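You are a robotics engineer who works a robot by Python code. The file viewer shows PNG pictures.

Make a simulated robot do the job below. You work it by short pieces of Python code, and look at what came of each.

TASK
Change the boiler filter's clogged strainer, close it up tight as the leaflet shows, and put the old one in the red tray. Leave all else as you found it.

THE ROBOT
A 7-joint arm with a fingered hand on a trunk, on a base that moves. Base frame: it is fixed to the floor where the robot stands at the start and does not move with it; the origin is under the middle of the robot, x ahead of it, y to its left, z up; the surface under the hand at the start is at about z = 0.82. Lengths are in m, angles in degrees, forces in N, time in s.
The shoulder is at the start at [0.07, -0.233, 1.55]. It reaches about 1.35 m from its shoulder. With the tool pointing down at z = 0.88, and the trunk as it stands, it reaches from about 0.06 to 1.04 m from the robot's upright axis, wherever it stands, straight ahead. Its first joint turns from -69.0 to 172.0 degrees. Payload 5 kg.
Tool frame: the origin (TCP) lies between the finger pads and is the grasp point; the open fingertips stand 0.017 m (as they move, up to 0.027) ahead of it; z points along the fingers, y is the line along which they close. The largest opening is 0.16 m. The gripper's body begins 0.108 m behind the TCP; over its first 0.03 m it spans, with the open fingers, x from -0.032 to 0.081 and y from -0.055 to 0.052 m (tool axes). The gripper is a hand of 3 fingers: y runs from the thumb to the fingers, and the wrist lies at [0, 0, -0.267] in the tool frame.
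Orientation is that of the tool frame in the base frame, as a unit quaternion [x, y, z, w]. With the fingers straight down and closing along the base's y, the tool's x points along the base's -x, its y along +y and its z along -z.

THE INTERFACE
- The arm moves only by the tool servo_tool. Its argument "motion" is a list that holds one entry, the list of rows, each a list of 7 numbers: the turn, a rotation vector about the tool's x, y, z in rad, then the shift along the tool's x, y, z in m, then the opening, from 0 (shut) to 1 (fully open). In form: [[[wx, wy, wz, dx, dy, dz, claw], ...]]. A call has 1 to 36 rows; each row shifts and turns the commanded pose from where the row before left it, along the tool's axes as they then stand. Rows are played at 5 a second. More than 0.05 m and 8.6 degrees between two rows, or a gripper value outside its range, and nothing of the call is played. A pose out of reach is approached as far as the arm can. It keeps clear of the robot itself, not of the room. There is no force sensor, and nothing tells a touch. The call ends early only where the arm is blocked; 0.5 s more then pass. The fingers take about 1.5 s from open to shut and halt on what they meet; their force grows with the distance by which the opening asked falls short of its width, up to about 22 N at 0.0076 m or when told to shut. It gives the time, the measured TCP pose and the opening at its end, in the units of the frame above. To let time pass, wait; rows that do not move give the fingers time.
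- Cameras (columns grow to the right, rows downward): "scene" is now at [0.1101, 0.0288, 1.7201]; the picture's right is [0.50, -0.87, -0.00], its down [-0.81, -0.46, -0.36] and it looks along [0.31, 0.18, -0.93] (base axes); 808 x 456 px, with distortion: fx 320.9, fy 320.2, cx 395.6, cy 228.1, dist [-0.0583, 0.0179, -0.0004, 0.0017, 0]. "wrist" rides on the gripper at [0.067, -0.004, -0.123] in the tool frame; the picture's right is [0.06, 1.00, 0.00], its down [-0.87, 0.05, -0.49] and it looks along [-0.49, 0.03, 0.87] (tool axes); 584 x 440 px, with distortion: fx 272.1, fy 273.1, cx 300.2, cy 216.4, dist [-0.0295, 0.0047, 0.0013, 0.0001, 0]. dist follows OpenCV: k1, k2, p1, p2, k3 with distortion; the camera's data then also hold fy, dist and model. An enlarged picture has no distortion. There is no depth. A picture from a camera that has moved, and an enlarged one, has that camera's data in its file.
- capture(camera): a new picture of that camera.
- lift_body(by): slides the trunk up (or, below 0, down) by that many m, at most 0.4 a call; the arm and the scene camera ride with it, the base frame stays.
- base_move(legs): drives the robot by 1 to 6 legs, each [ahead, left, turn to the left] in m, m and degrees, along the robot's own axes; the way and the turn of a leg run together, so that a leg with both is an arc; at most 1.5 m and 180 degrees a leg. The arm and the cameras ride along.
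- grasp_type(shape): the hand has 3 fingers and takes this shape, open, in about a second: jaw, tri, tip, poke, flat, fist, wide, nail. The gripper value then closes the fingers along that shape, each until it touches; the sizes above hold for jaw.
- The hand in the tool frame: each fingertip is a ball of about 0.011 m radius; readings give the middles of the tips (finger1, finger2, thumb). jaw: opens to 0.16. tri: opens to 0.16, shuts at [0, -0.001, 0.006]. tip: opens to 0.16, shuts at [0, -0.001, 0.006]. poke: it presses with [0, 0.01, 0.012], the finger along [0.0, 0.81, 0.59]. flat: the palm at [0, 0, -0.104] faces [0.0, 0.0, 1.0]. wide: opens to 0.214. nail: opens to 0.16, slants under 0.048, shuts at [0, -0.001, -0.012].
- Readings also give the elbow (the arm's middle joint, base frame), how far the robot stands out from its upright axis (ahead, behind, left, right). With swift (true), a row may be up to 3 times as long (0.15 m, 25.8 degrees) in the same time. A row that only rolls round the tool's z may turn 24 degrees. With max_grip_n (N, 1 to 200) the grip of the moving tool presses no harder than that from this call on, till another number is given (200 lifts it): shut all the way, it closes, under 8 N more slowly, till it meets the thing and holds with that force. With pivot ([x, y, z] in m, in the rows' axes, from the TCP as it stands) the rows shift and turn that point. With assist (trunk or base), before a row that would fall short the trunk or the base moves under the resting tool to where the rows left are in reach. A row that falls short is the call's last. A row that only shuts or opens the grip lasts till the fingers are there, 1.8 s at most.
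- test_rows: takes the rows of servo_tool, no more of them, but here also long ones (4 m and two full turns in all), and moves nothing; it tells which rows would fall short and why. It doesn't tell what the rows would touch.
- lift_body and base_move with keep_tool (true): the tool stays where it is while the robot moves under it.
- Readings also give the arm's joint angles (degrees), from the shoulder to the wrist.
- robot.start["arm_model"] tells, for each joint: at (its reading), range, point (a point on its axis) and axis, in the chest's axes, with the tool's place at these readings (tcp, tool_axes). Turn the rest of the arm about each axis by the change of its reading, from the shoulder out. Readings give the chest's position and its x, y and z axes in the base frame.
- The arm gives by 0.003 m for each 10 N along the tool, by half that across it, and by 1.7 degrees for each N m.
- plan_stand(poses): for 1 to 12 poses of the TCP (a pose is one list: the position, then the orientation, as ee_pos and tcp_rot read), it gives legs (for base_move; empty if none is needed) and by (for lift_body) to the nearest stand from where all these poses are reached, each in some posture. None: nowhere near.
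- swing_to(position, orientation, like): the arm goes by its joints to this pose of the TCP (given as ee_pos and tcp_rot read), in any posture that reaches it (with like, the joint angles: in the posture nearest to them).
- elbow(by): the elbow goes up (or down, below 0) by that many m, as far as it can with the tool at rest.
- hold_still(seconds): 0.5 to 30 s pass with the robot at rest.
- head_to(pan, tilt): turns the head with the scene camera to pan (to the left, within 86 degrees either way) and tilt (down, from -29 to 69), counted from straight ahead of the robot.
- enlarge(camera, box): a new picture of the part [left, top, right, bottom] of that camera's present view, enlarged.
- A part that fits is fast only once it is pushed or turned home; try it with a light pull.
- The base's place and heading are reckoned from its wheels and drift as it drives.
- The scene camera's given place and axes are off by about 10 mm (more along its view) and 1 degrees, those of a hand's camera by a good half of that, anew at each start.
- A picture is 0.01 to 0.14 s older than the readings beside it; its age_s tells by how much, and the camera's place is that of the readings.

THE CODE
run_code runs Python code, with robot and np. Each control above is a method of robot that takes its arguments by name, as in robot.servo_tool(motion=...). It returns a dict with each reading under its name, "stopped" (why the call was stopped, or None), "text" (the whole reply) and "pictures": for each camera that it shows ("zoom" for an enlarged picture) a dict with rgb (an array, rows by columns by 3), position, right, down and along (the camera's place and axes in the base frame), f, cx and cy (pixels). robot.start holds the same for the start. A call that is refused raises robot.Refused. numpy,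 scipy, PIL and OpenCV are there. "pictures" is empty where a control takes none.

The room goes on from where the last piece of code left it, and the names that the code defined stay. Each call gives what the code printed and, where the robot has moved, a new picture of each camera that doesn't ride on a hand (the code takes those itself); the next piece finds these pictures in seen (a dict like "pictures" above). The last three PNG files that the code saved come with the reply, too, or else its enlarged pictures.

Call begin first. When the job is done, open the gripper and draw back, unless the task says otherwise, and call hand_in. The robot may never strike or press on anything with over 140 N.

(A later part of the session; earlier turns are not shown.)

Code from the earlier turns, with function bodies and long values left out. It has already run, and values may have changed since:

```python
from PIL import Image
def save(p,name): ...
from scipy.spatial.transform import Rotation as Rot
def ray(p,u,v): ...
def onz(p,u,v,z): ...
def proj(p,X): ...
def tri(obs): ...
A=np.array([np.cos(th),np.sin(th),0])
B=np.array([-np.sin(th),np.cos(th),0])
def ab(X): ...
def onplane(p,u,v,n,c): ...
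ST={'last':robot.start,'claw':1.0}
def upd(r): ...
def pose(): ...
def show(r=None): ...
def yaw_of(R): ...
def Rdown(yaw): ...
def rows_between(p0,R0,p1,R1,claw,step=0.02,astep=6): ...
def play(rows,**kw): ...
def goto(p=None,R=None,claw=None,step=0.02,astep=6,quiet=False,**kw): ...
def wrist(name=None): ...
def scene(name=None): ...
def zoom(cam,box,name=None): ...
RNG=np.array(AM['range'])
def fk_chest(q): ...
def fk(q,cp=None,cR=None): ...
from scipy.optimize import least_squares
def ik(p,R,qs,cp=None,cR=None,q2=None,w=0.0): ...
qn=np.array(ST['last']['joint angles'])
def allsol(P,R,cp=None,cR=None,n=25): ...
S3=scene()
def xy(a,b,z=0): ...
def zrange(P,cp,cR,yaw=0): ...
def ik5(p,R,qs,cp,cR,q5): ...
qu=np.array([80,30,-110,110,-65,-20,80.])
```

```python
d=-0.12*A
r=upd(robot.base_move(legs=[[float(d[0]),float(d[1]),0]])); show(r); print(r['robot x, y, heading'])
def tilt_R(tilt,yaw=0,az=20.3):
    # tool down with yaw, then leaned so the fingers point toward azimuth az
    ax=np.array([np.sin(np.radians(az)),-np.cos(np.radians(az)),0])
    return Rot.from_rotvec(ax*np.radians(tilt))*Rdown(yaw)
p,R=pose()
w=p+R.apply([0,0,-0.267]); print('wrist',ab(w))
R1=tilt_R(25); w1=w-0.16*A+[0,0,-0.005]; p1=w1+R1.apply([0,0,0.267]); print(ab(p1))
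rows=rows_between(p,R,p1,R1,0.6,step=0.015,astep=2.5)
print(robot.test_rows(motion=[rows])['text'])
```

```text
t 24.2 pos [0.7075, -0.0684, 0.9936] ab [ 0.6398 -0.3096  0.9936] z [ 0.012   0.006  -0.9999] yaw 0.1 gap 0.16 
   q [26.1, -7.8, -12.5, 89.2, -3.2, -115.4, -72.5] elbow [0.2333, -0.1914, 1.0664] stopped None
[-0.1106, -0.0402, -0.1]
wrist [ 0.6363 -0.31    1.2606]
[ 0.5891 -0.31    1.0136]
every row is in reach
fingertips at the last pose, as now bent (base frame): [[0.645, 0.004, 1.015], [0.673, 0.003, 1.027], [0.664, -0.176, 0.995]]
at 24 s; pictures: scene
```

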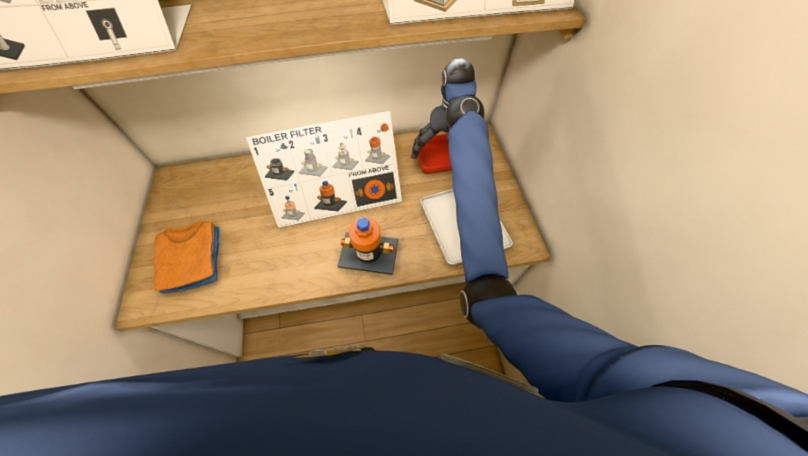

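```python
def short(r):
    for l in r['text'].split('\n'):
        if any(k in l for k in ['reach','block','short','stopp','back']): print('!!',l)
ST['claw']=0.6
r=play(rows); short(r); show(r)
p,R=pose()
R1=tilt_R(65); p1=xy(0.53,-0.29,1.18)
rows=rows_between(p,R,p1,R1,0.6,step=0.015,astep=3)
t=robot.test_rows(motion=[rows]); print(t['text'])
if 'every row' in t['text']:
    r=play(rows); short(r); show(r)
W4=wrist('a.png')
```

```text
t 27.2 pos [0.6594, -0.086, 1.0124] ab [ 0.5886 -0.3094  1.0124] z [ 0.3965  0.1465 -0.9063] yaw 1.8 gap 0.095 
   q [11.0, -6.9, -10.3, 110.5, -4.6, -97.8, -75.2] elbow [0.0983, -0.2025, 1.0114] stopped None
would fall short: row 7, 8, 9, 10, 11, 12, 13, 14 (row 7: the arm would meet the robot's body; short by 0.006 m and 1.0 degrees; another posture of the arm reaches the last pose; with assist the robot looks for a place from which the rows are in reach)
fingertips at the last pose, as now bent (base frame): [[0.584, -0.029, 1.183], [0.599, -0.035, 1.209], [0.613, -0.142, 1.16]]
at 27 s; pictures: scene, a.png
```

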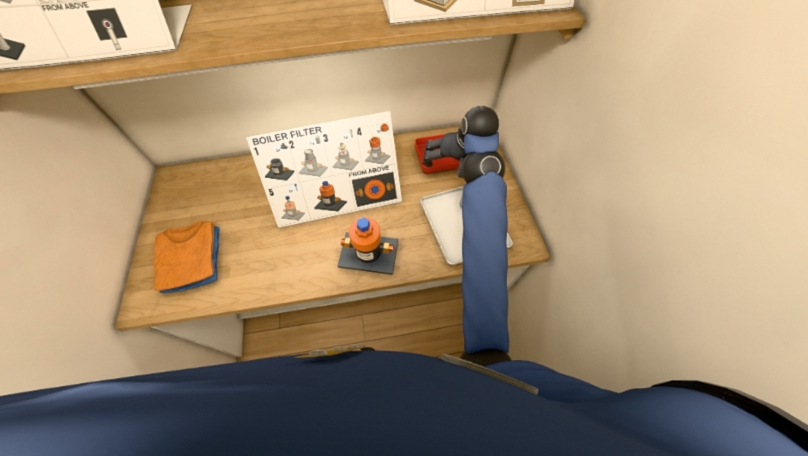

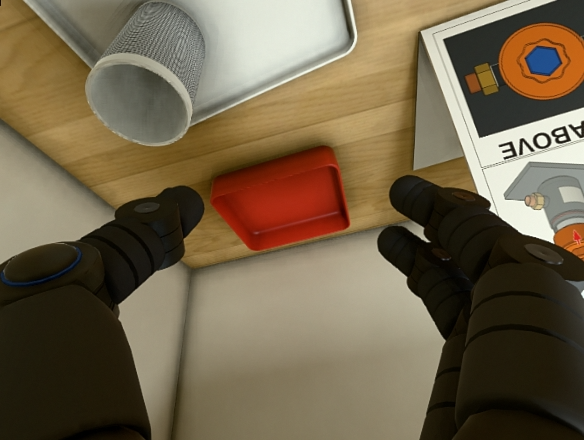

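```python
def safe(p1,R1,claw=None,step=0.015,astep=3,**kw):
    p,R=pose()
    if claw is not None: ST['claw']=claw
    rows=rows_between(p,R,np.array(p1,float),R1,ST['claw'],step,astep)
    t=robot.test_rows(motion=[rows_between(p,R,np.array(p1,float),R1,ST['claw'],0.03,6)[:36]])
    if 'every row' in t['text']:
        r=play(rows,**kw); short(r); show(r); return True
    print('NOT MOVED',t['text']); return False
ok=safe(xy(0.59,-0.29,1.17),tilt_R(48))
```

```text
STOP stopped in row 11: the arm was blocked; the commanded pose is now the measured one
!! stopped in row 11: the arm was blocked; the commanded pose is now the measured one
t 30.0 pos [0.6524, -0.0699, 1.1625] ab [ 0.5876 -0.2919  1.1625] z [ 0.6798  0.2572 -0.6868] yaw 6.2 gap 0.095 
   q [9.3, -7.8, -14.8, 124.9, 15.7, -89.3, -92.0] elbow [0.0841, -0.1904, 1.0068] stopped stopped in row 11: the arm was blocked; the commanded pose is now the measured one
at 30 s; pictures: scene
```

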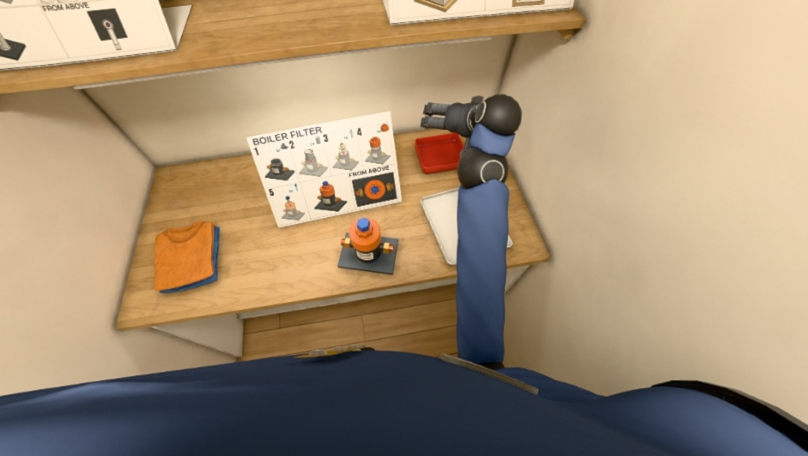

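```python
print(ST['last']['text'])
d=0.31*B
r=upd(robot.base_move(legs=[[float(d[0]),float(d[1]),0]])); show(r); print(r['robot x, y, heading']); short(r)
r=upd(robot.head_to(pan=-8,tilt=55))
```

```text
time_s: 30.0
ee_pos: [0.6524, -0.0699, 1.1625]
tcp_rot: [0.0, 0.918, 0.14, 0.37]
finger_gap: 0.095
shape: jaw
fingertips: [[0.0152, 0.0588, 0.006], [-0.0141, 0.0576, 0.0058], [0.0003, -0.0602, 0.0053]]
joint angles: [9.3, -7.8, -14.8, 124.9, 15.7, -89.3, -92.0]
elbow: [0.0841, -0.1904, 1.0068]
joints allow a turn about the tool's z of: [300.0, 0.0]
trunk travel left (down, up): [-0.94, 0.0]
robot x, y, heading: [-0.1103, -0.0401, -0.1]
stands out: [0.795, 0.28, 0.28, 0.314]
chest position: [-0.1093, -0.0453, 1.55]
chest axes: [[1.0, 0.0023, -0.0028], [-0.0023, 1.0, 0.0017], [0.0028, -0.0017, 1.0]]
head pan, tilt: [10.1, 60.1]
stopped in row 11: the arm was blocked; the commanded pose is now the measured one
t 31.8 pos [0.6527, -0.0732, 1.1615] ab [ 0.5868 -0.2951  1.1615] z [ 0.6794  0.2543 -0.6883] yaw 6.2 gap 0.095 
   q [9.1, -7.8, -14.4, 125.0, 15.6, -89.3, -92.4] elbow [0.08, -0.19, 1.0078] stopped stopped in leg 1: the robot was blocked; the commanded pose is now the measured one
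[-0.1129, -0.0424, 0.1]
!! stopped in leg 1: the robot was blocked; the commanded pose is now the measured one
at 33 s; pictures: scene
```

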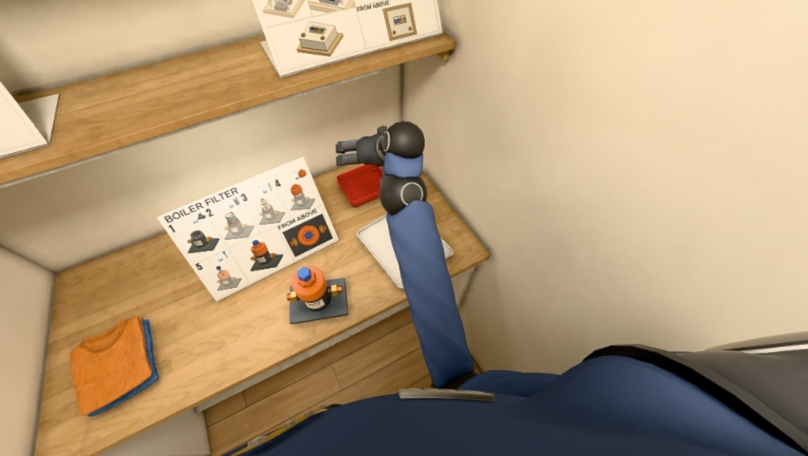

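```python
r=upd(robot.head_to(pan=-45,tilt=69)); scene('a.png')
r=upd(robot.elbow(by=0.02)); show(r); short(r); print(r['text'])
```

```text
t 35.2 pos [0.6522, -0.0765, 1.1602] ab [ 0.5852 -0.298   1.1602] z [ 0.6786  0.2519 -0.69  ] yaw 6.0 gap 0.095 
   q [9.0, -7.9, -14.1, 125.0, 15.5, -89.4, -92.7] elbow [0.08, -0.19, 1.0078] stopped the arm was blocked; the commanded pose is now the measured one
!! out of reach, approached as far as the arm can: row 1
!! stopped: the arm was blocked; the commanded pose is now the measured one
time_s: 35.2
ee_pos: [0.6522, -0.0765, 1.1602]
tcp_rot: [0.0, 0.919, 0.137, 0.369]
finger_gap: 0.095
shape: jaw
fingertips: [[0.0152, 0.0588, 0.006], [-0.0141, 0.0576, 0.0058], [0.0003, -0.0602, 0.0053]]
joint angles: [9.0, -7.9, -14.1, 125.0, 15.5, -89.4, -92.7]
elbow: [0.08, -0.19, 1.0078]
out of reach, approached as far as the arm can: row 1
trunk travel left (down, up): [-0.94, 0.0]
robot x, y, heading: [-0.1129, -0.0424, 0.1]
stands out: [0.794, 0.28, 0.28, 0.314]
chest position: [-0.1098, -0.0458, 1.5491]
chest axes: [[1.0, 0.0024, -0.0028], [-0.0023, 1.0, 0.0017], [0.0028, -0.0017, 1.0]]
head pan, tilt: [-45.0, 68.7]
stopped: the arm was blocked; the commanded pose is now the measured one
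at 35 s; pictures: scene, a.png
```

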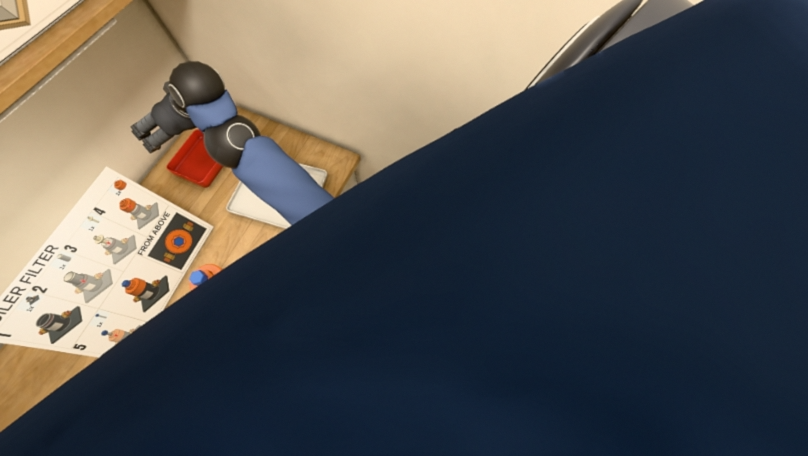

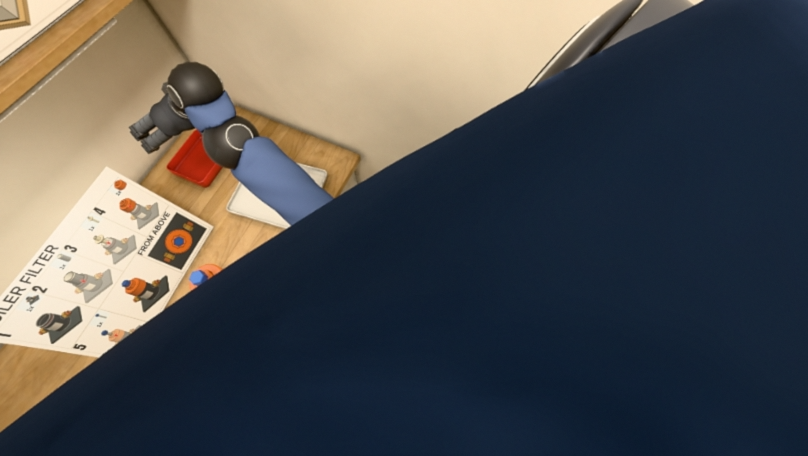

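```python
r=upd(robot.head_to(pan=-8,tilt=55)); print(r['stopped'])
p,R=pose()
rows=rows_between(p,R,p+0.02*A+[0,0,-0.02],tilt_R(38),0.6,step=0.01,astep=2.5)
print(robot.test_rows(motion=[rows])['text'])
r=play(rows); short(r); show(r)
```

```text
None
every row is in reach
fingertips at the last pose, as now bent (base frame): [[0.659, -0.009, 1.139], [0.683, -0.011, 1.157], [0.678, -0.125, 1.124]]
t 37.8 pos [0.6706, -0.0677, 1.141] ab [ 0.6055 -0.2962  1.141 ] z [ 0.5822  0.2122 -0.7849] yaw 3.9 gap 0.095 
   q [14.5, -3.7, -17.9, 119.6, 15.7, -96.4, -86.2] elbow [0.133, -0.2275, 1.0164] stopped None
at 38 s; pictures: scene
```

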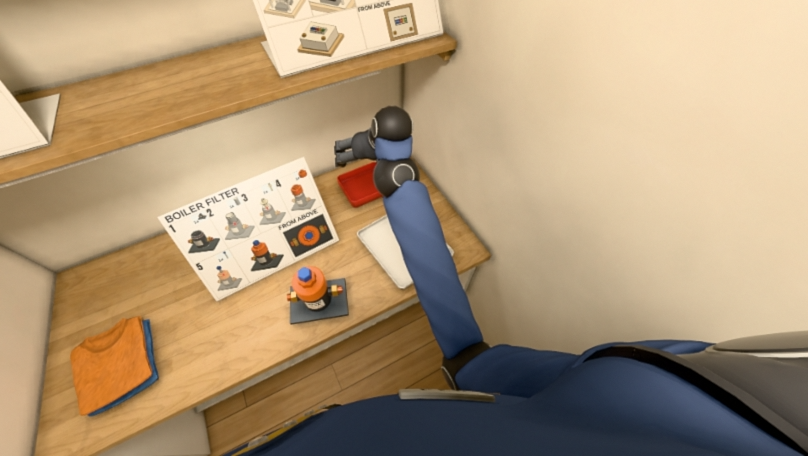

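```python
d=0.31*B
r=upd(robot.base_move(legs=[[float(d[0]),float(d[1]),0]])); show(r); print(r['robot x, y, heading']); short(r)
qn=np.array(r['joint angles'])
# how the posture would change on the way to elbow-up
for tl,z,a_ in [(38,1.14,0.605),(55,1.17,0.62),(60,1.15,0.62)]:
    print('tilt',tl)
    P=xy(a_,0.0,z); q=qn.copy()
    for q3 in [-20,-35,-50,-65,-80,-95,-110]:
        Rm=tilt_R(tl).as_matrix()
        def f(q):
            pp,RR,pts=fk(q); return np.array([*(pp-P)*100,*(Rot.from_matrix(RR.T@Rm).as_rotvec()*30),(q[2]-q3)*0.05])
        s=least_squares(f,np.clip(q,RNG[:,0]+.01,RNG[:,1]-.01),bounds=(RNG[:,0],RNG[:,1])); q=s.x
        print('  ',np.round(q),round(np.linalg.norm(s.fun[:6]),2),np.round(ab(fk(q)[2][3]),2))
```

```text
t 40.3 pos [0.5566, 0.2235, 1.141] ab [0.5996 0.0165 1.141 ] z [ 0.5775  0.2069 -0.7898] yaw 3.7 gap 0.095 
   q [14.7, -3.5, -18.0, 119.5, 15.7, -96.8, -86.0] elbow [0.0191, 0.0641, 1.0184] stopped None
[-0.2247, 0.2511, -0.1]
tilt 38
   [ 17.  -2. -20. 118.  32. -97. -99.] 0.0 [0.05 0.03 1.02]
   [  25.    9.  -35.  115.   69. -101. -118.] 0.0 [ 0.08 -0.08  1.06]
   [  31.   14.  -44.  114.   84. -105. -123.] 0.08 [ 0.11 -0.14  1.09]
   [  31.   15.  -45.  114.   84. -105. -122.] 0.27 [ 0.11 -0.15  1.1 ]
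   [  32.   15.  -46.  114.   84. -105. -120.] 0.45 [ 0.11 -0.15  1.1 ]
   [  33.   16.  -47.  114.   84. -106. -119.] 0.64 [ 0.11 -0.16  1.1 ]
   [  33.   16.  -48.  114.   84. -106. -118.] 0.82 [ 0.11 -0.16  1.11]
tilt 55
   [   8.  -23.   -2.  122.   11.  -79. -107.] 0.37 [0.04 0.24 1.04]
   [   8.  -23.   -4.  121.   18.  -79. -112.] 0.59 [0.04 0.24 1.04]
   [   9.  -21.   -6.  121.   21.  -79. -112.] 0.84 [0.04 0.22 1.04]
   [   9.  -19.   -7.  121.   24.  -79. -113.] 1.09 [0.03 0.21 1.03]
   [   9.  -18.   -9.  121.   28.  -79. -114.] 1.34 [0.03 0.19 1.03]
   [  10.  -16.  -11.  121.   32.  -80. -115.] 1.61 [0.03 0.18 1.03]
   [  11.  -14.  -14.  121.   37.  -80. -118.] 1.89 [0.04 0.16 1.02]
tilt 60
   [ 13.  15. -20. 121. -27. -64. -31.] 0.0 [-0.04 -0.1   1.03]
   [ 22.  29. -35. 121. -24. -61. -14.] 0.0 [-0.02 -0.24  1.1 ]
   [ 33.  37. -50. 121. -20. -60.  -2.] 0.0 [ 0.   -0.32  1.17]
   [ 44.  43. -65. 121. -17. -59.   8.] 0.0 [ 0.03 -0.37  1.25]
   [ 57.  45. -80. 121. -14. -58.  16.] 0.0 [ 0.06 -0.4   1.32]
   [ 69.  45. -95. 121. -10. -57.  24.] 0.0 [ 0.1  -0.41  1.39]
   [  81.   43. -110.  121.   -7.  -57.   32.] 0.0 [ 0.13 -0.41  1.47]
at 40 s; pictures: scene
```

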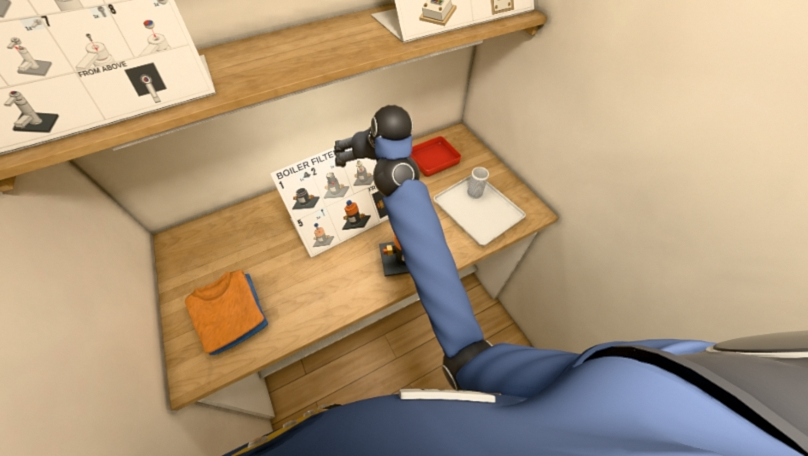

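```python
Pt=xy(0.40,0.0,1.17)
qt,e=ik5(Pt,Rdown(0),qu,None,None,-70); print(qt,e)
for s in np.linspace(0,1,11):
    q=qn+(qt-qn)*s; p_,R_,pts=fk(q)
    print(round(s,1),'tcp',np.round(ab(p_),2),'wrist',np.round(ab(pts[5]),2),'elbow',np.round(ab(pts[3]),2))
```

```text
[ 106.3376   32.9132 -114.1333  124.0423  -70.        3.17     88.7914] 2.1677648701097983e-13
0.0 tcp [0.6  0.02 1.14] wrist [0.43 0.02 1.35] elbow [0.04 0.05 1.02]
0.1 tcp [0.67 0.08 1.27] wrist [0.45 0.09 1.43] elbow [ 0.11 -0.    1.05]
0.2 tcp [0.7  0.17 1.39] wrist [0.45 0.16 1.47] elbow [ 0.16 -0.06  1.1 ]
0.3 tcp [0.69 0.27 1.45] wrist [0.44 0.21 1.5 ] elbow [ 0.21 -0.11  1.15]
0.4 tcp [0.66 0.36 1.47] wrist [0.42 0.25 1.49] elbow [ 0.25 -0.16  1.22]
0.5 tcp [0.62 0.42 1.43] wrist [0.41 0.26 1.48] elbow [ 0.28 -0.2   1.29]
0.6 tcp [0.57 0.43 1.35] wrist [0.41 0.24 1.45] elbow [ 0.29 -0.24  1.37]
0.7 tcp [0.53 0.38 1.27] wrist [0.41 0.21 1.43] elbow [ 0.29 -0.28  1.45]
0.8 tcp [0.5  0.27 1.2 ] wrist [0.41 0.15 1.42] elbow [ 0.27 -0.31  1.53]
0.9 tcp [0.46 0.14 1.17] wrist [0.41 0.08 1.42] elbow [ 0.25 -0.33  1.6 ]
1.0 tcp [ 0.4  -0.    1.17] wrist [ 0.4  -0.    1.44] elbow [ 0.21 -0.35  1.67]
at 40 s; pictures: none, as the robot has not moved
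```

```python
WPS=[np.array(w,float) for w in ([20,27,-33,123,-24,-63,-20],[43,43,-65,124,-19,-60,8],[68,44,-95,124,-15,-56,26],[88,38,-115,123,-35,-38,55])]+[qt]
qa=qn
for w_ in WPS:
    print('to',w_)
    for s in np.linspace(0.25,1,4):
        q=qa+(w_-qa)*s; p_,R_,pts=fk(q)
        print('  tcp',np.round(ab(p_),2),'wrist',np.round(ab(pts[5]),2),'elbow',np.round(ab(pts[3]),2))
    qa=w_
```

```text
to [ 20.  27. -33. 123. -24. -63. -20.]
  tcp [ 0.62 -0.01  1.17] wrist [0.42 0.03 1.35] elbow [ 0.03 -0.02  1.02]
  tcp [ 0.63 -0.01  1.18] wrist [0.41 0.03 1.34] elbow [ 0.01 -0.09  1.03]
  tcp [ 0.62 -0.    1.18] wrist [0.4  0.02 1.32] elbow [-0.01 -0.16  1.05]
  tcp [0.61 0.01 1.16] wrist [0.37 0.01 1.29] elbow [-0.03 -0.22  1.08]
to [ 43.  43. -65. 124. -19. -60.   8.]
  tcp [0.61 0.03 1.17] wrist [0.38 0.02 1.3 ] elbow [-0.01 -0.26  1.12]
  tcp [0.61 0.04 1.17] wrist [0.37 0.03 1.3 ] elbow [ 0.01 -0.3   1.16]
  tcp [0.6  0.04 1.16] wrist [0.37 0.03 1.29] elbow [ 0.02 -0.34  1.2 ]
  tcp [0.59 0.02 1.14] wrist [0.36 0.02 1.28] elbow [ 0.02 -0.37  1.24]
to [ 68.  44. -95. 124. -15. -56.  26.]
  tcp [0.59 0.04 1.15] wrist [0.36 0.03 1.28] elbow [ 0.05 -0.38  1.28]
  tcp [0.59 0.05 1.14] wrist [0.36 0.03 1.28] elbow [ 0.07 -0.39  1.31]
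  tcp [0.59 0.06 1.14] wrist [0.36 0.03 1.28] elbow [ 0.09 -0.4   1.35]
  tcp [0.59 0.05 1.14] wrist [0.36 0.03 1.28] elbow [ 0.1  -0.41  1.39]
to [  88.   38. -115.  123.  -35.  -38.   55.]
  tcp [0.57 0.08 1.12] wrist [0.36 0.03 1.28] elbow [ 0.13 -0.4   1.42]
  tcp [0.56 0.09 1.1 ] wrist [0.36 0.03 1.28] elbow [ 0.15 -0.4   1.45]
  tcp [0.54 0.08 1.09] wrist [0.37 0.03 1.28] elbow [ 0.17 -0.39  1.48]
  tcp [0.52 0.07 1.07] wrist [0.37 0.02 1.28] elbow [ 0.18 -0.39  1.52]
to [ 106.3376   32.9132 -114.1333  124.0423  -70.        3.17     88.7914]
  tcp [0.5  0.07 1.08] wrist [0.38 0.01 1.32] elbow [ 0.19 -0.38  1.56]
  tcp [0.47 0.06 1.1 ] wrist [0.39 0.01 1.35] elbow [ 0.2  -0.37  1.59]
  tcp [0.44 0.03 1.13] wrist [0.4  0.   1.39] elbow [ 0.2  -0.36  1.63]
  tcp [ 0.4  -0.    1.17] wrist [ 0.4  -0.    1.44] elbow [ 0.21 -0.35  1.67]
at 40 s; pictures: none, as the robot has not moved
```

```python
def swing_q(q):
    p_,R_,_=fk(q)
    r=upd(robot.swing_to(position=[float(x) for x in p_],orientation=[float(x) for x in Rot.from_matrix(R_).as_quat()],like=[float(x) for x in q]))
    short(r); show(r); return r
for w_ in WPS[:3]:
    r=swing_q(w_)
    if r['stopped'] or np.abs(np.array(r['joint angles'])-w_).max()>15: break
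```

```text
t 45.0 pos [0.5647, 0.2199, 1.1626] ab [0.6059 0.0103 1.1626] z [ 0.8165  0.304  -0.4908] yaw 12.3 gap 0.0951 
   q [36.3, 39.3, -55.1, 123.8, -18.7, -62.1, -2.5] elbow [0.1276, -0.3158, 1.1955] stopped None
at 45 s; pictures: scene
```

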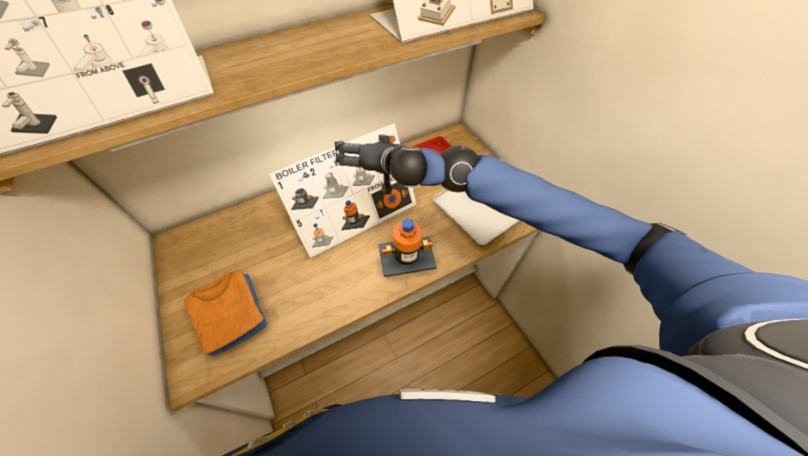

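```python
r=upd(robot.elbow(by=0.28)); short(r); show(r)
if not r['stopped']:
    ok=safe(xy(0.42,0.0,1.15),Rdown(0),step=0.015,astep=4)
    W5=wrist('a.png')
```

```text
t 48.1 pos [0.5646, 0.22, 1.1626] ab [0.6059 0.0105 1.1626] z [ 0.8162  0.3056 -0.4903] yaw 12.3 gap 0.0951 
   q [80.1, 43.2, -108.7, 124.0, -6.5, -60.0, 26.7] elbow [0.2702, -0.3415, 1.4669] stopped None
t 51.9 pos [0.3942, 0.1456, 1.1494] ab [ 0.4202 -0.0002  1.1494] z [-0.004 -0.002 -1.   ] yaw 0.1 gap 0.0951 
   q [102.8, 31.8, -111.7, 121.5, -72.0, 1.6, 87.7] elbow [0.3308, -0.2499, 1.6473] stopped None
at 52 s; pictures: scene, a.png
```

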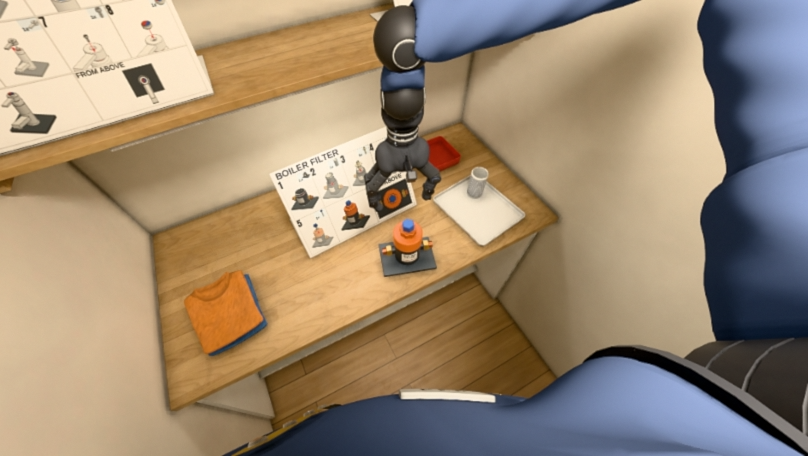

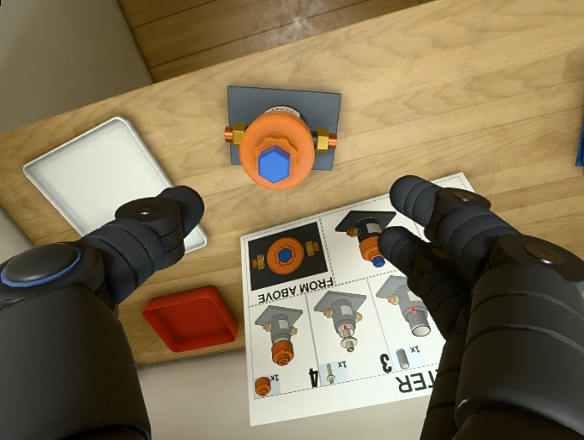

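```python
print(ST['last']['text'])
def zoom_at(cam,X,half,name=None,ref=None):
    p=ref or (wrist() if cam=='wrist' else scene())
    u,v=proj(p,X)[0]
    H,W=p['rgb'].shape[:2]; hv=half*H/W
    u=min(max(u,half),W-half); v=min(max(v,hv),H-hv)
    z=zoom(cam,[u-half,v-hv,u+half,v+hv],name)
    z['tcp']=pose(); return z
Za=zoom('wrist',[205,75,355,195],'a.png'); Za['tcp']=pose()
Zs=zoom('scene',[345,210,475,283],'b.png')
X,e=tri([(W5,274,167),(seen['scene'],408,223)]); print(X,e)
```

```text
time_s: 51.9
ee_pos: [0.3942, 0.1456, 1.1494]
tcp_rot: [-0.001, 1.0, -0.001, -0.002]
finger_gap: 0.0951
shape: jaw
fingertips: [[0.0152, 0.0588, 0.006], [-0.0141, 0.0576, 0.0058], [0.0003, -0.0602, 0.0053]]
joint angles: [102.8, 31.8, -111.7, 121.5, -72.0, 1.6, 87.7]
elbow: [0.3308, -0.2499, 1.6473]
joints allow a turn about the tool's z of: [80.0, -260.0]
trunk travel left (down, up): [-0.94, 0.0]
robot x, y, heading: [-0.2246, 0.2508, -0.1]
stands out: [0.673, 0.28, 0.28, 0.595]
chest position: [-0.2206, 0.2453, 1.5494]
chest axes: [[1.0, 0.0001, -0.0045], [0.0, 1.0, 0.0036], [0.0045, -0.0036, 1.0]]
head pan, tilt: [-7.9, 55.0]
[0.4171 0.1266 1.0182] [np.float64(0.003797048313394762), np.float64(0.0037970483133947714)]
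at 52 s; pictures: a.png, b.png
```

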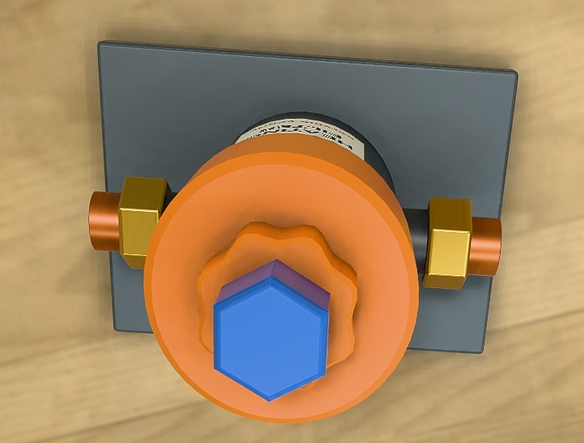

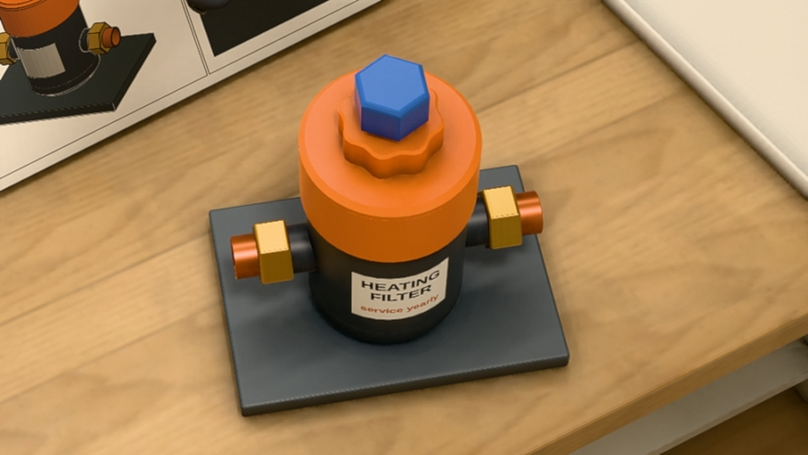

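```python
F=np.array([0.417,0.127,1.018])
ST['claw']=1.0
V=[]
def goyaw(p1,yaw,step=0.02,astep=8,claw=None,quiet=False,**kw):
    p0,R0=pose(); y0=yaw_of(R0.as_matrix())
    y0=y0+360*round((ST.get('yaw',y0)-y0)/360)
    if claw is not None: ST['claw']=claw
    p1=p0 if p1 is None else np.array(p1,float)
    n=int(max(1,np.ceil(abs(yaw-y0)/90)));rows=[];pa,Ra=p0,R0
    for i in range(1,n+1):
        pb=p0+(p1-p0)*i/n; Rb=Rdown(y0+(yaw-y0)*i/n)
        rows+=rows_between(pa,Ra,pb,Rb,ST['claw'],step,astep); pa,Ra=pb,Rb
    r=play(rows,**kw); ST['yaw']=yaw; short(r)
    if not quiet: show(r)
    return r
for i,(yaw,z) in enumerate([(0,1.08),(90,1.08),(180,1.08)]):
    goyaw([F[0],F[1],z],yaw)
    Z=zoom_at('wrist',F-[0,0,0.05],130,'abc'[i]+'.png'); V.append(Z)
```

```text
t 53.1 pos [0.4172, 0.1285, 1.0814] ab [ 0.4359 -0.0242  1.0814] z [-0.002 -0.002 -1.   ] yaw 0.1 gap 0.1593 
   q [98.4, 32.2, -115.2, 116.6, -68.6, -2.9, 82.2] elbow [0.3333, -0.2534, 1.6038] stopped None
t 56.0 pos [0.4174, 0.1268, 1.0787] ab [ 0.4355 -0.0259  1.0787] z [ 0.0028  0.0028 -1.    ] yaw 89.7 gap 0.1594 
   q [102.7, 30.4, -122.2, 117.1, -62.2, -1.8, -6.5] elbow [0.3362, -0.2406, 1.6427] stopped None
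t 58.8 pos [0.4169, 0.1267, 1.0787] ab [ 0.435  -0.0258  1.0787] z [-0.002  0.002 -1.   ] yaw -179.7 gap 0.1594 
   q [105.3, 28.8, -125.9, 117.2, -58.9, -0.5, -96.4] elbow [0.3389, -0.2244, 1.6667] stopped None
at 59 s; pictures: scene, a.png, b.png, c.png
```

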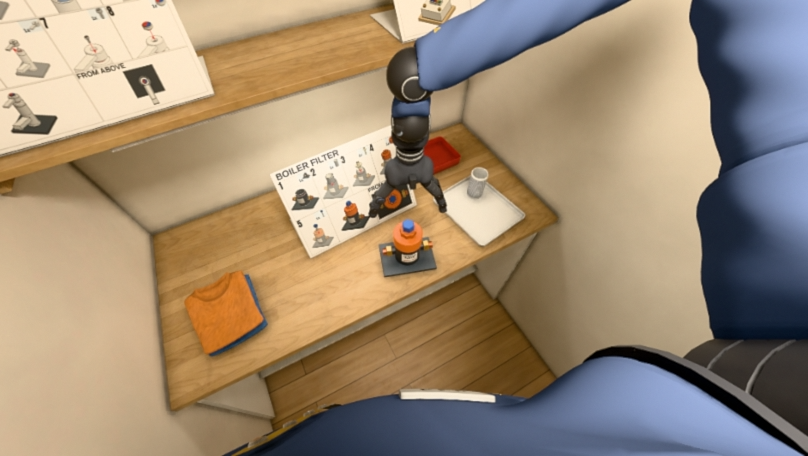

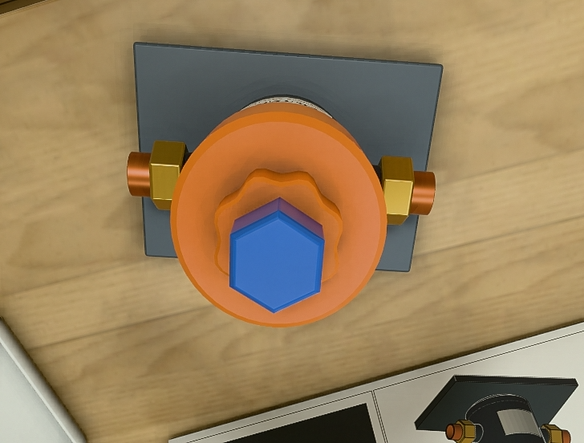

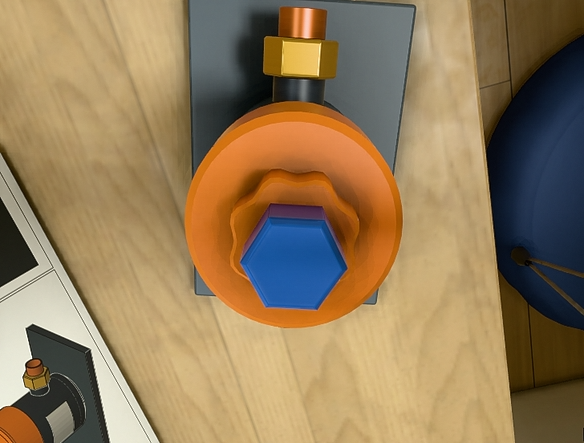

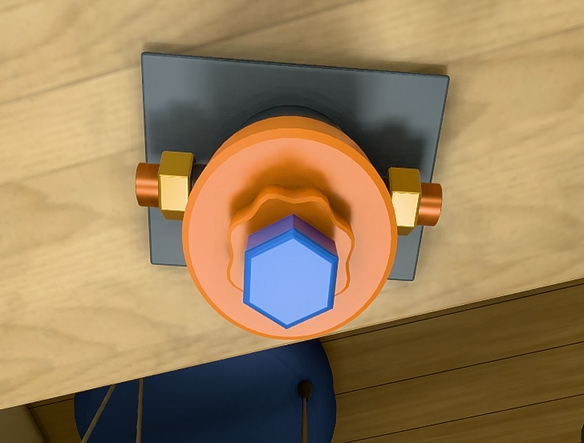

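```python
views=[Za]+V
obs=[dict(H0=(274,276),H1=(330,310),H2=(326,374),H3=(268,401),H4=(214,369),H5=(214,305),P0=(98,41),P1=(518,70),P2=(483,353),P3=(113,330)),
dict(H0=(279,210),H1=(324,238),H2=(320,292),H3=(274,313),H4=(230,287),H5=(230,234),P0=(134,42),P1=(443,64),P2=(410,271),P3=(145,256)),
dict(H0=(347,268),H1=(318,310),H2=(266,307),H3=(240,262),H4=(268,217),H5=(325,220),P0=(416,5),P1=(377,304),P2=(195,295)),
dict(H3=(293,230),H4=(338,256),H5=(332,309),H0=(287,329),H1=(244,303),H2=(245,250),P2=(142,52),P3=(449,75),P0=(415,280),P1=(150,264))]
def corr(p,c):
    M=np.stack([p['right'],p['down'],p['along']],1)
    M2=M@Rot.from_rotvec(c[3:6]).as_matrix()
    q=dict(p); q['position']=np.array(p['position'])+M@c[:3]; q['right'],q['down'],q['along']=M2.T
    return q
def model(x):
    cx,cy,hz,hr,ha,px,py,pz,pa,pw,pl=x[6:17]
    D={}
    for i in range(6):
        an=ha+np.pi-i*np.pi/3; D['H%d'%i]=np.array([cx+hr*np.cos(an),cy+hr*np.sin(an),hz])
    Rz=Rot.from_euler('z',pa).as_matrix()
    for i,(sx,sy) in enumerate([(-1,-1),(-1,1),(1,1),(1,-1)]):
        D['P%d'%i]=np.array([px,py,pz])+Rz@[sx*pw,sy*pl,0]
    return D
def res(x):
    D=model(x);e=[]
    for p,o in zip(views,obs):
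        pc=corr(p,x[:6])
        for k,uv in o.items(): e+=list(proj(pc,D[k])[0]-uv)
    return np.array(e+list(x[:3]/0.005)+list(x[3:6]/0.01))
x0=np.array([0]*6+[.417,.127,1.018,.017,0,.417,.127,.83,0,.057,.085])
s=least_squares(res,x0,x_scale=0.01); print(s.x[:6],np.degrees(s.x[3:6]),s.x[6:],np.degrees(s.x[[10,14]])); print(np.round(s.fun,1))
J=s.jac; print(np.sqrt(np.diag(np.linalg.inv(J.T@J))))
CW=s.x[:6].copy()
for p in views:
    tp,tR=p['tcp']; print(tR.inv().apply(p['position']-tp), tR.inv().apply(p['along']),p['f'])
```

```text
[ 0.002  -0.0054 -0.0002  0.0075  0.0033 -0.0005] [ 0.4282  0.1882 -0.0304] [0.414  0.1243 1.0017 0.0185 0.006  0.4139 0.1245 0.8225 0.0045 0.0611
 0.0865] [0.3411 0.2568]
[-1.9 -1.  -0.8  1.6  0.3  0.4  1.9  0.3  0.4 -1.1 -0.4 -0.4 -1.  -0.2
  0.6  0.5 -0.   0.2  1.4  0.8  0.4 -0.9  1.2  1.2  0.8 -1.6  0.4 -1.1
  0.2 -1.7  0.7 -0.3 -0.4 -0.4  0.2 -0.5 -0.4 -0.2  1.2 -0.8 -0.4  0.
 -1.6 -0.4 -1.5  0.2 -1.1  0.7 -0.6  0.5 -1.7  0.4 -0.9 -0.6 -1.  -0.5
 -0.3 -0.5  1.3 -1.5  1.2  2.4  1.7 -0.5  0.1  0.3 -0.3 -0.1  0.3  2.3
 -0.9  0.1  1.2  0.8 -1.3  1.   1.   0.   0.4 -1.1 -0.   0.7  0.3 -0.1]
[0.0005 0.0026 0.0043 0.0023 0.0029 0.0052 0.0001 0.0001 0.0053 0.0002
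 0.007  0.0002 0.0002 0.0065 0.0061 0.0006 0.0009]
[ 0.0675 -0.0035 -0.1239] [-0.4909  0.0346  0.8706] 992.1
[ 0.0664 -0.0051 -0.1223] [-0.4905  0.0336  0.8708] 600.1
[ 0.0662 -0.0033 -0.1226] [-0.4925  0.0314  0.8698] 600.1
[ 0.0654 -0.0049 -0.123 ] [-0.4913  0.0325  0.8704] 600.1
at 59 s; pictures: none, as the robot has not moved
```

```python
F=np.array([0.414,0.1244,1.002])
for i,(x,y) in enumerate([(0.41,0.235),(0.41,0.015)]):
    goyaw([x,y,1.09],0)
    Z=zoom_at('wrist',F-[0,0,0.09],130,'abc'[i]+'.png'); V.append(Z)
```

```text
t 64.2 pos [0.4096, 0.2359, 1.0914] ab [0.466  0.0791 1.0914] z [ 0.002  0.    -1.   ] yaw -0.0 gap 0.1594 
   q [97.7, 21.8, -111.8, 114.0, -70.1, -1.3, 90.7] elbow [0.3746, -0.1581, 1.6061] stopped None
t 67.1 pos [0.4103, 0.0145, 1.0898] ab [ 0.3898 -0.1287  1.0898] z [ 0.002  0.    -1.   ] yaw 0.1 gap 0.1594 
   q [100.4, 44.2, -117.4, 119.5, -69.1, -3.5, 72.9] elbow [0.2659, -0.3512, 1.6114] stopped None
at 67 s; pictures: scene, a.png, b.png
```

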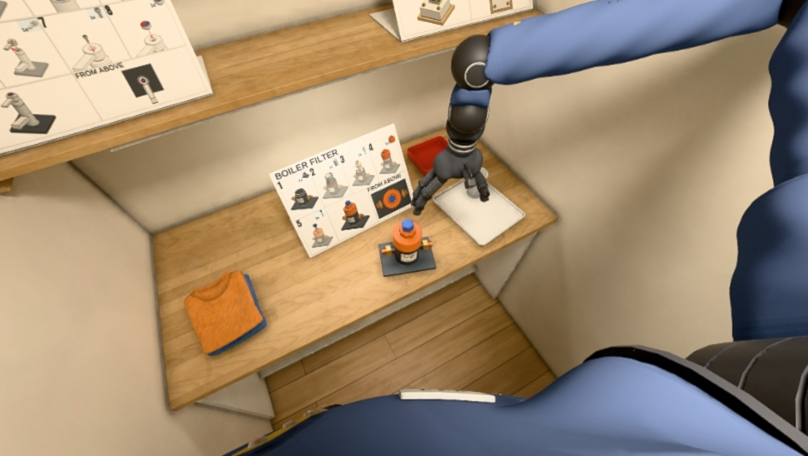

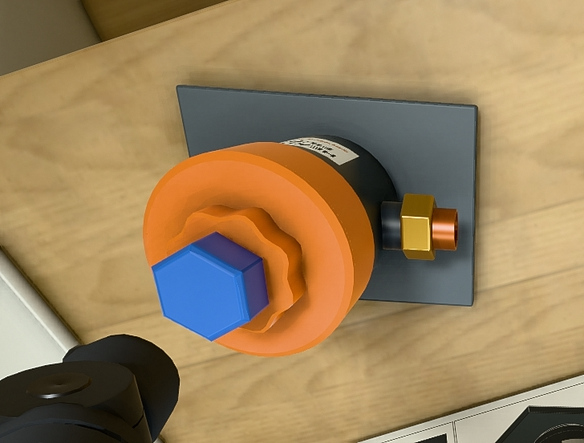

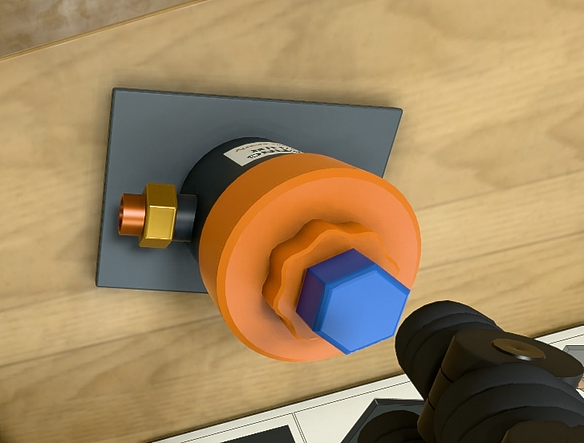

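```python
views=[Za]+V
obs+= [dict(H0=(192,245),H1=(242,272),H2=(250,320),H3=(211,341),H4=(164,316),H5=(151,268),P0=(176,86),P1=(478,105),P2=(473,305)),
dict(H0=(372,268),H1=(410,291),H2=(394,336),H3=(347,354),H4=(311,331),H5=(324,286),P0=(112,88),P1=(403,109),P3=(96,286))]
s=least_squares(res,x0,x_scale=0.01); print(s.x[:6],np.degrees(s.x[3:6]),s.x[6:],np.degrees(s.x[[10,14]])); print(np.round(s.fun,1))
J=s.jac; print(np.sqrt(np.diag(np.linalg.inv(J.T@J))))
CW=s.x[:6].copy()
def cw(p): return corr(p,CW)
# lower hex corners
print(tri([(cw(V[3]),216,232),(cw(V[4]),352,249),(cw(V[0]),279,198)]))
goyaw(xy(0.50,-0.36,1.06),20)
Wt=wrist('a.png')
```

```text
[ 0.0012 -0.0033  0.0008  0.0106  0.0089 -0.0115] [ 0.6054  0.5075 -0.6588] [0.414  0.1244 1.0063 0.018  0.0204 0.4138 0.1246 0.828  0.0172 0.0602
 0.0853] [1.1691 0.9839]
[-4.1 -1.  -3.4  1.1 -2.1 -0.5  0.1 -0.7 -1.  -1.7 -1.9 -0.5 -1.5 -0.2
 -0.5  0.4 -0.8 -0.4  0.8  0.3  0.4 -1.2  1.1  0.8  0.8 -2.1  0.7 -1.5
  0.5 -2.   1.  -0.5 -0.3 -0.8  0.6 -1.   0.1 -0.6  1.2 -1.1 -0.6 -0.1
 -1.5 -0.5 -1.2  0.1 -0.9  0.8 -0.6  0.7 -1.8  0.4 -0.6 -0.9 -0.6 -0.3
  0.1 -0.2  1.  -1.5  0.9  2.2  1.5 -0.8  0.2  0.1 -0.2 -0.1  0.2  2.4
 -0.9  0.3  1.3  0.8 -0.9  1.1  1.   0.1  0.6 -0.6  0.9  0.7  1.3  1.2
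  2.1  0.9  1.   0.7  2.  -0.2  1.7  0.2  0.1  1.2  1.   1.5  3.5 -3.
  0.3  0.6  0.2  1.1 -0.5  2.4  1.3  1.7  1.1  0.8  0.9  0.5  0.4 -0.2
 -0.6  1.4  0.2 -0.7  0.2  1.1  0.9 -1.1]
[0.0002 0.0024 0.0043 0.001  0.0008 0.0008 0.0001 0.0001 0.0049 0.0001
 0.0032 0.0001 0.0001 0.0049 0.0014 0.0002 0.0002]
(array([0.3962, 0.1236, 0.9875]), [np.float64(0.0002769599304346377), np.float64(0.0003630819652515538), np.float64(0.0006392334446323743)])
t 70.1 pos [0.5937, -0.1661, 1.0626] ab [ 0.4992 -0.3618  1.0626] z [-0.0095 -0.0037 -0.9999] yaw 19.7 gap 0.1594 
   q [101.2, 45.4, -123.7, 88.6, -65.0, 8.2, 23.0] elbow [0.2558, -0.3615, 1.6046] stopped None
at 70 s; pictures: scene, a.png
```

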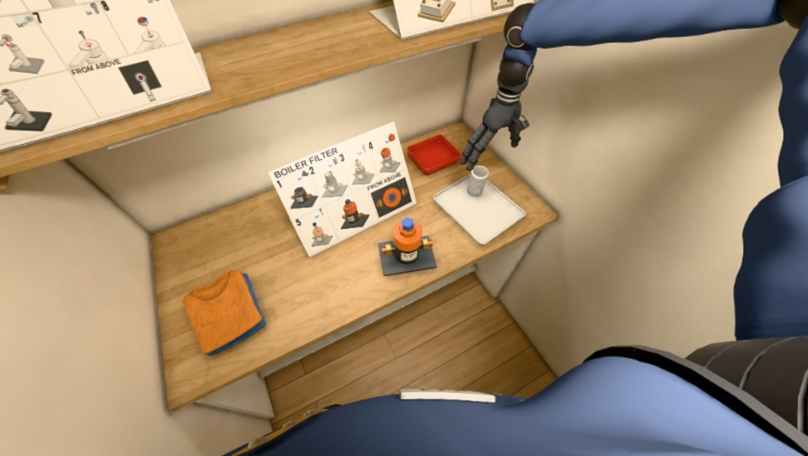

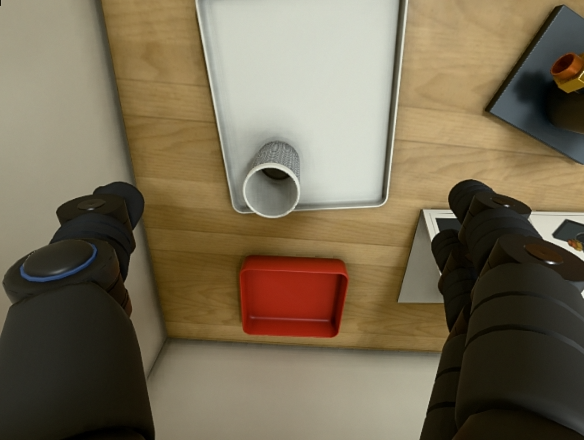

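```python
from PIL import ImageDraw
def circle(c,r,n=72): 
    t=np.linspace(0,2*np.pi,n+1); return np.array(c)+np.stack([r*np.cos(t),r*np.sin(t),0*t],1)
def draw(p,curves,name,pts=()):
    im=Image.fromarray(np.asarray(p['rgb']).astype(np.uint8)); sc=2 if im.width<600 else 1
    im=im.resize((im.width*sc,im.height*sc),Image.BICUBIC); d=ImageDraw.Draw(im)
    for c in curves:
        uv=(proj(p,c)+0.5)*sc-0.5; d.line([tuple(x) for x in uv],fill=(0,255,0),width=1)
    for X in pts:
        u,v=(proj(p,X)[0]+0.5)*sc-0.5; d.line([(u-6,v),(u+6,v)],fill=(255,0,255)); d.line([(u,v-6),(u,v+6)],fill=(255,0,255))
    im.save(name)
def ball(p,c,r):
    d=c-p['position']; d/=np.linalg.norm(d); e1=np.cross(d,[0,0,1.]);e1/=np.linalg.norm(e1);e2=np.cross(d,e1)
    t=np.linspace(0,2*np.pi,49); return c+r*(np.outer(np.cos(t),e1)+np.outer(np.sin(t),e2))
tp,tR=pose(); tips=[tp+tR.apply(t) for t in ST['last']['fingertips']]
pc=cw(Wt); draw(pc,[ball(pc,t,0.011) for t in tips],'a.png',tips)
N1=zoom('wrist',[200,125,345,234],'b.png')
goyaw(xy(0.50,-0.30,1.02),-40)
Wt2=wrist()
Ng=onz(cw(Wt),271,190,0.92); print(Ng,ab(Ng))
N2=zoom_at('wrist',Ng-[0,0,0.04],90,'c.png')
```

```text
t 72.2 pos [0.5728, -0.1085, 1.0207] ab [ 0.4996 -0.3005  1.0207] z [ 0.0044  0.0005 -1.    ] yaw -39.9 gap 0.1594 
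   q [93.2, 45.0, -115.3, 91.8, -66.7, 1.0, 86.5] elbow [0.2633, -0.3523, 1.5534] stopped None
[ 0.6424 -0.1732  0.92  ] [ 0.5424 -0.3853  0.92  ]
at 72 s; pictures: scene, a.png, b.png, c.png
```

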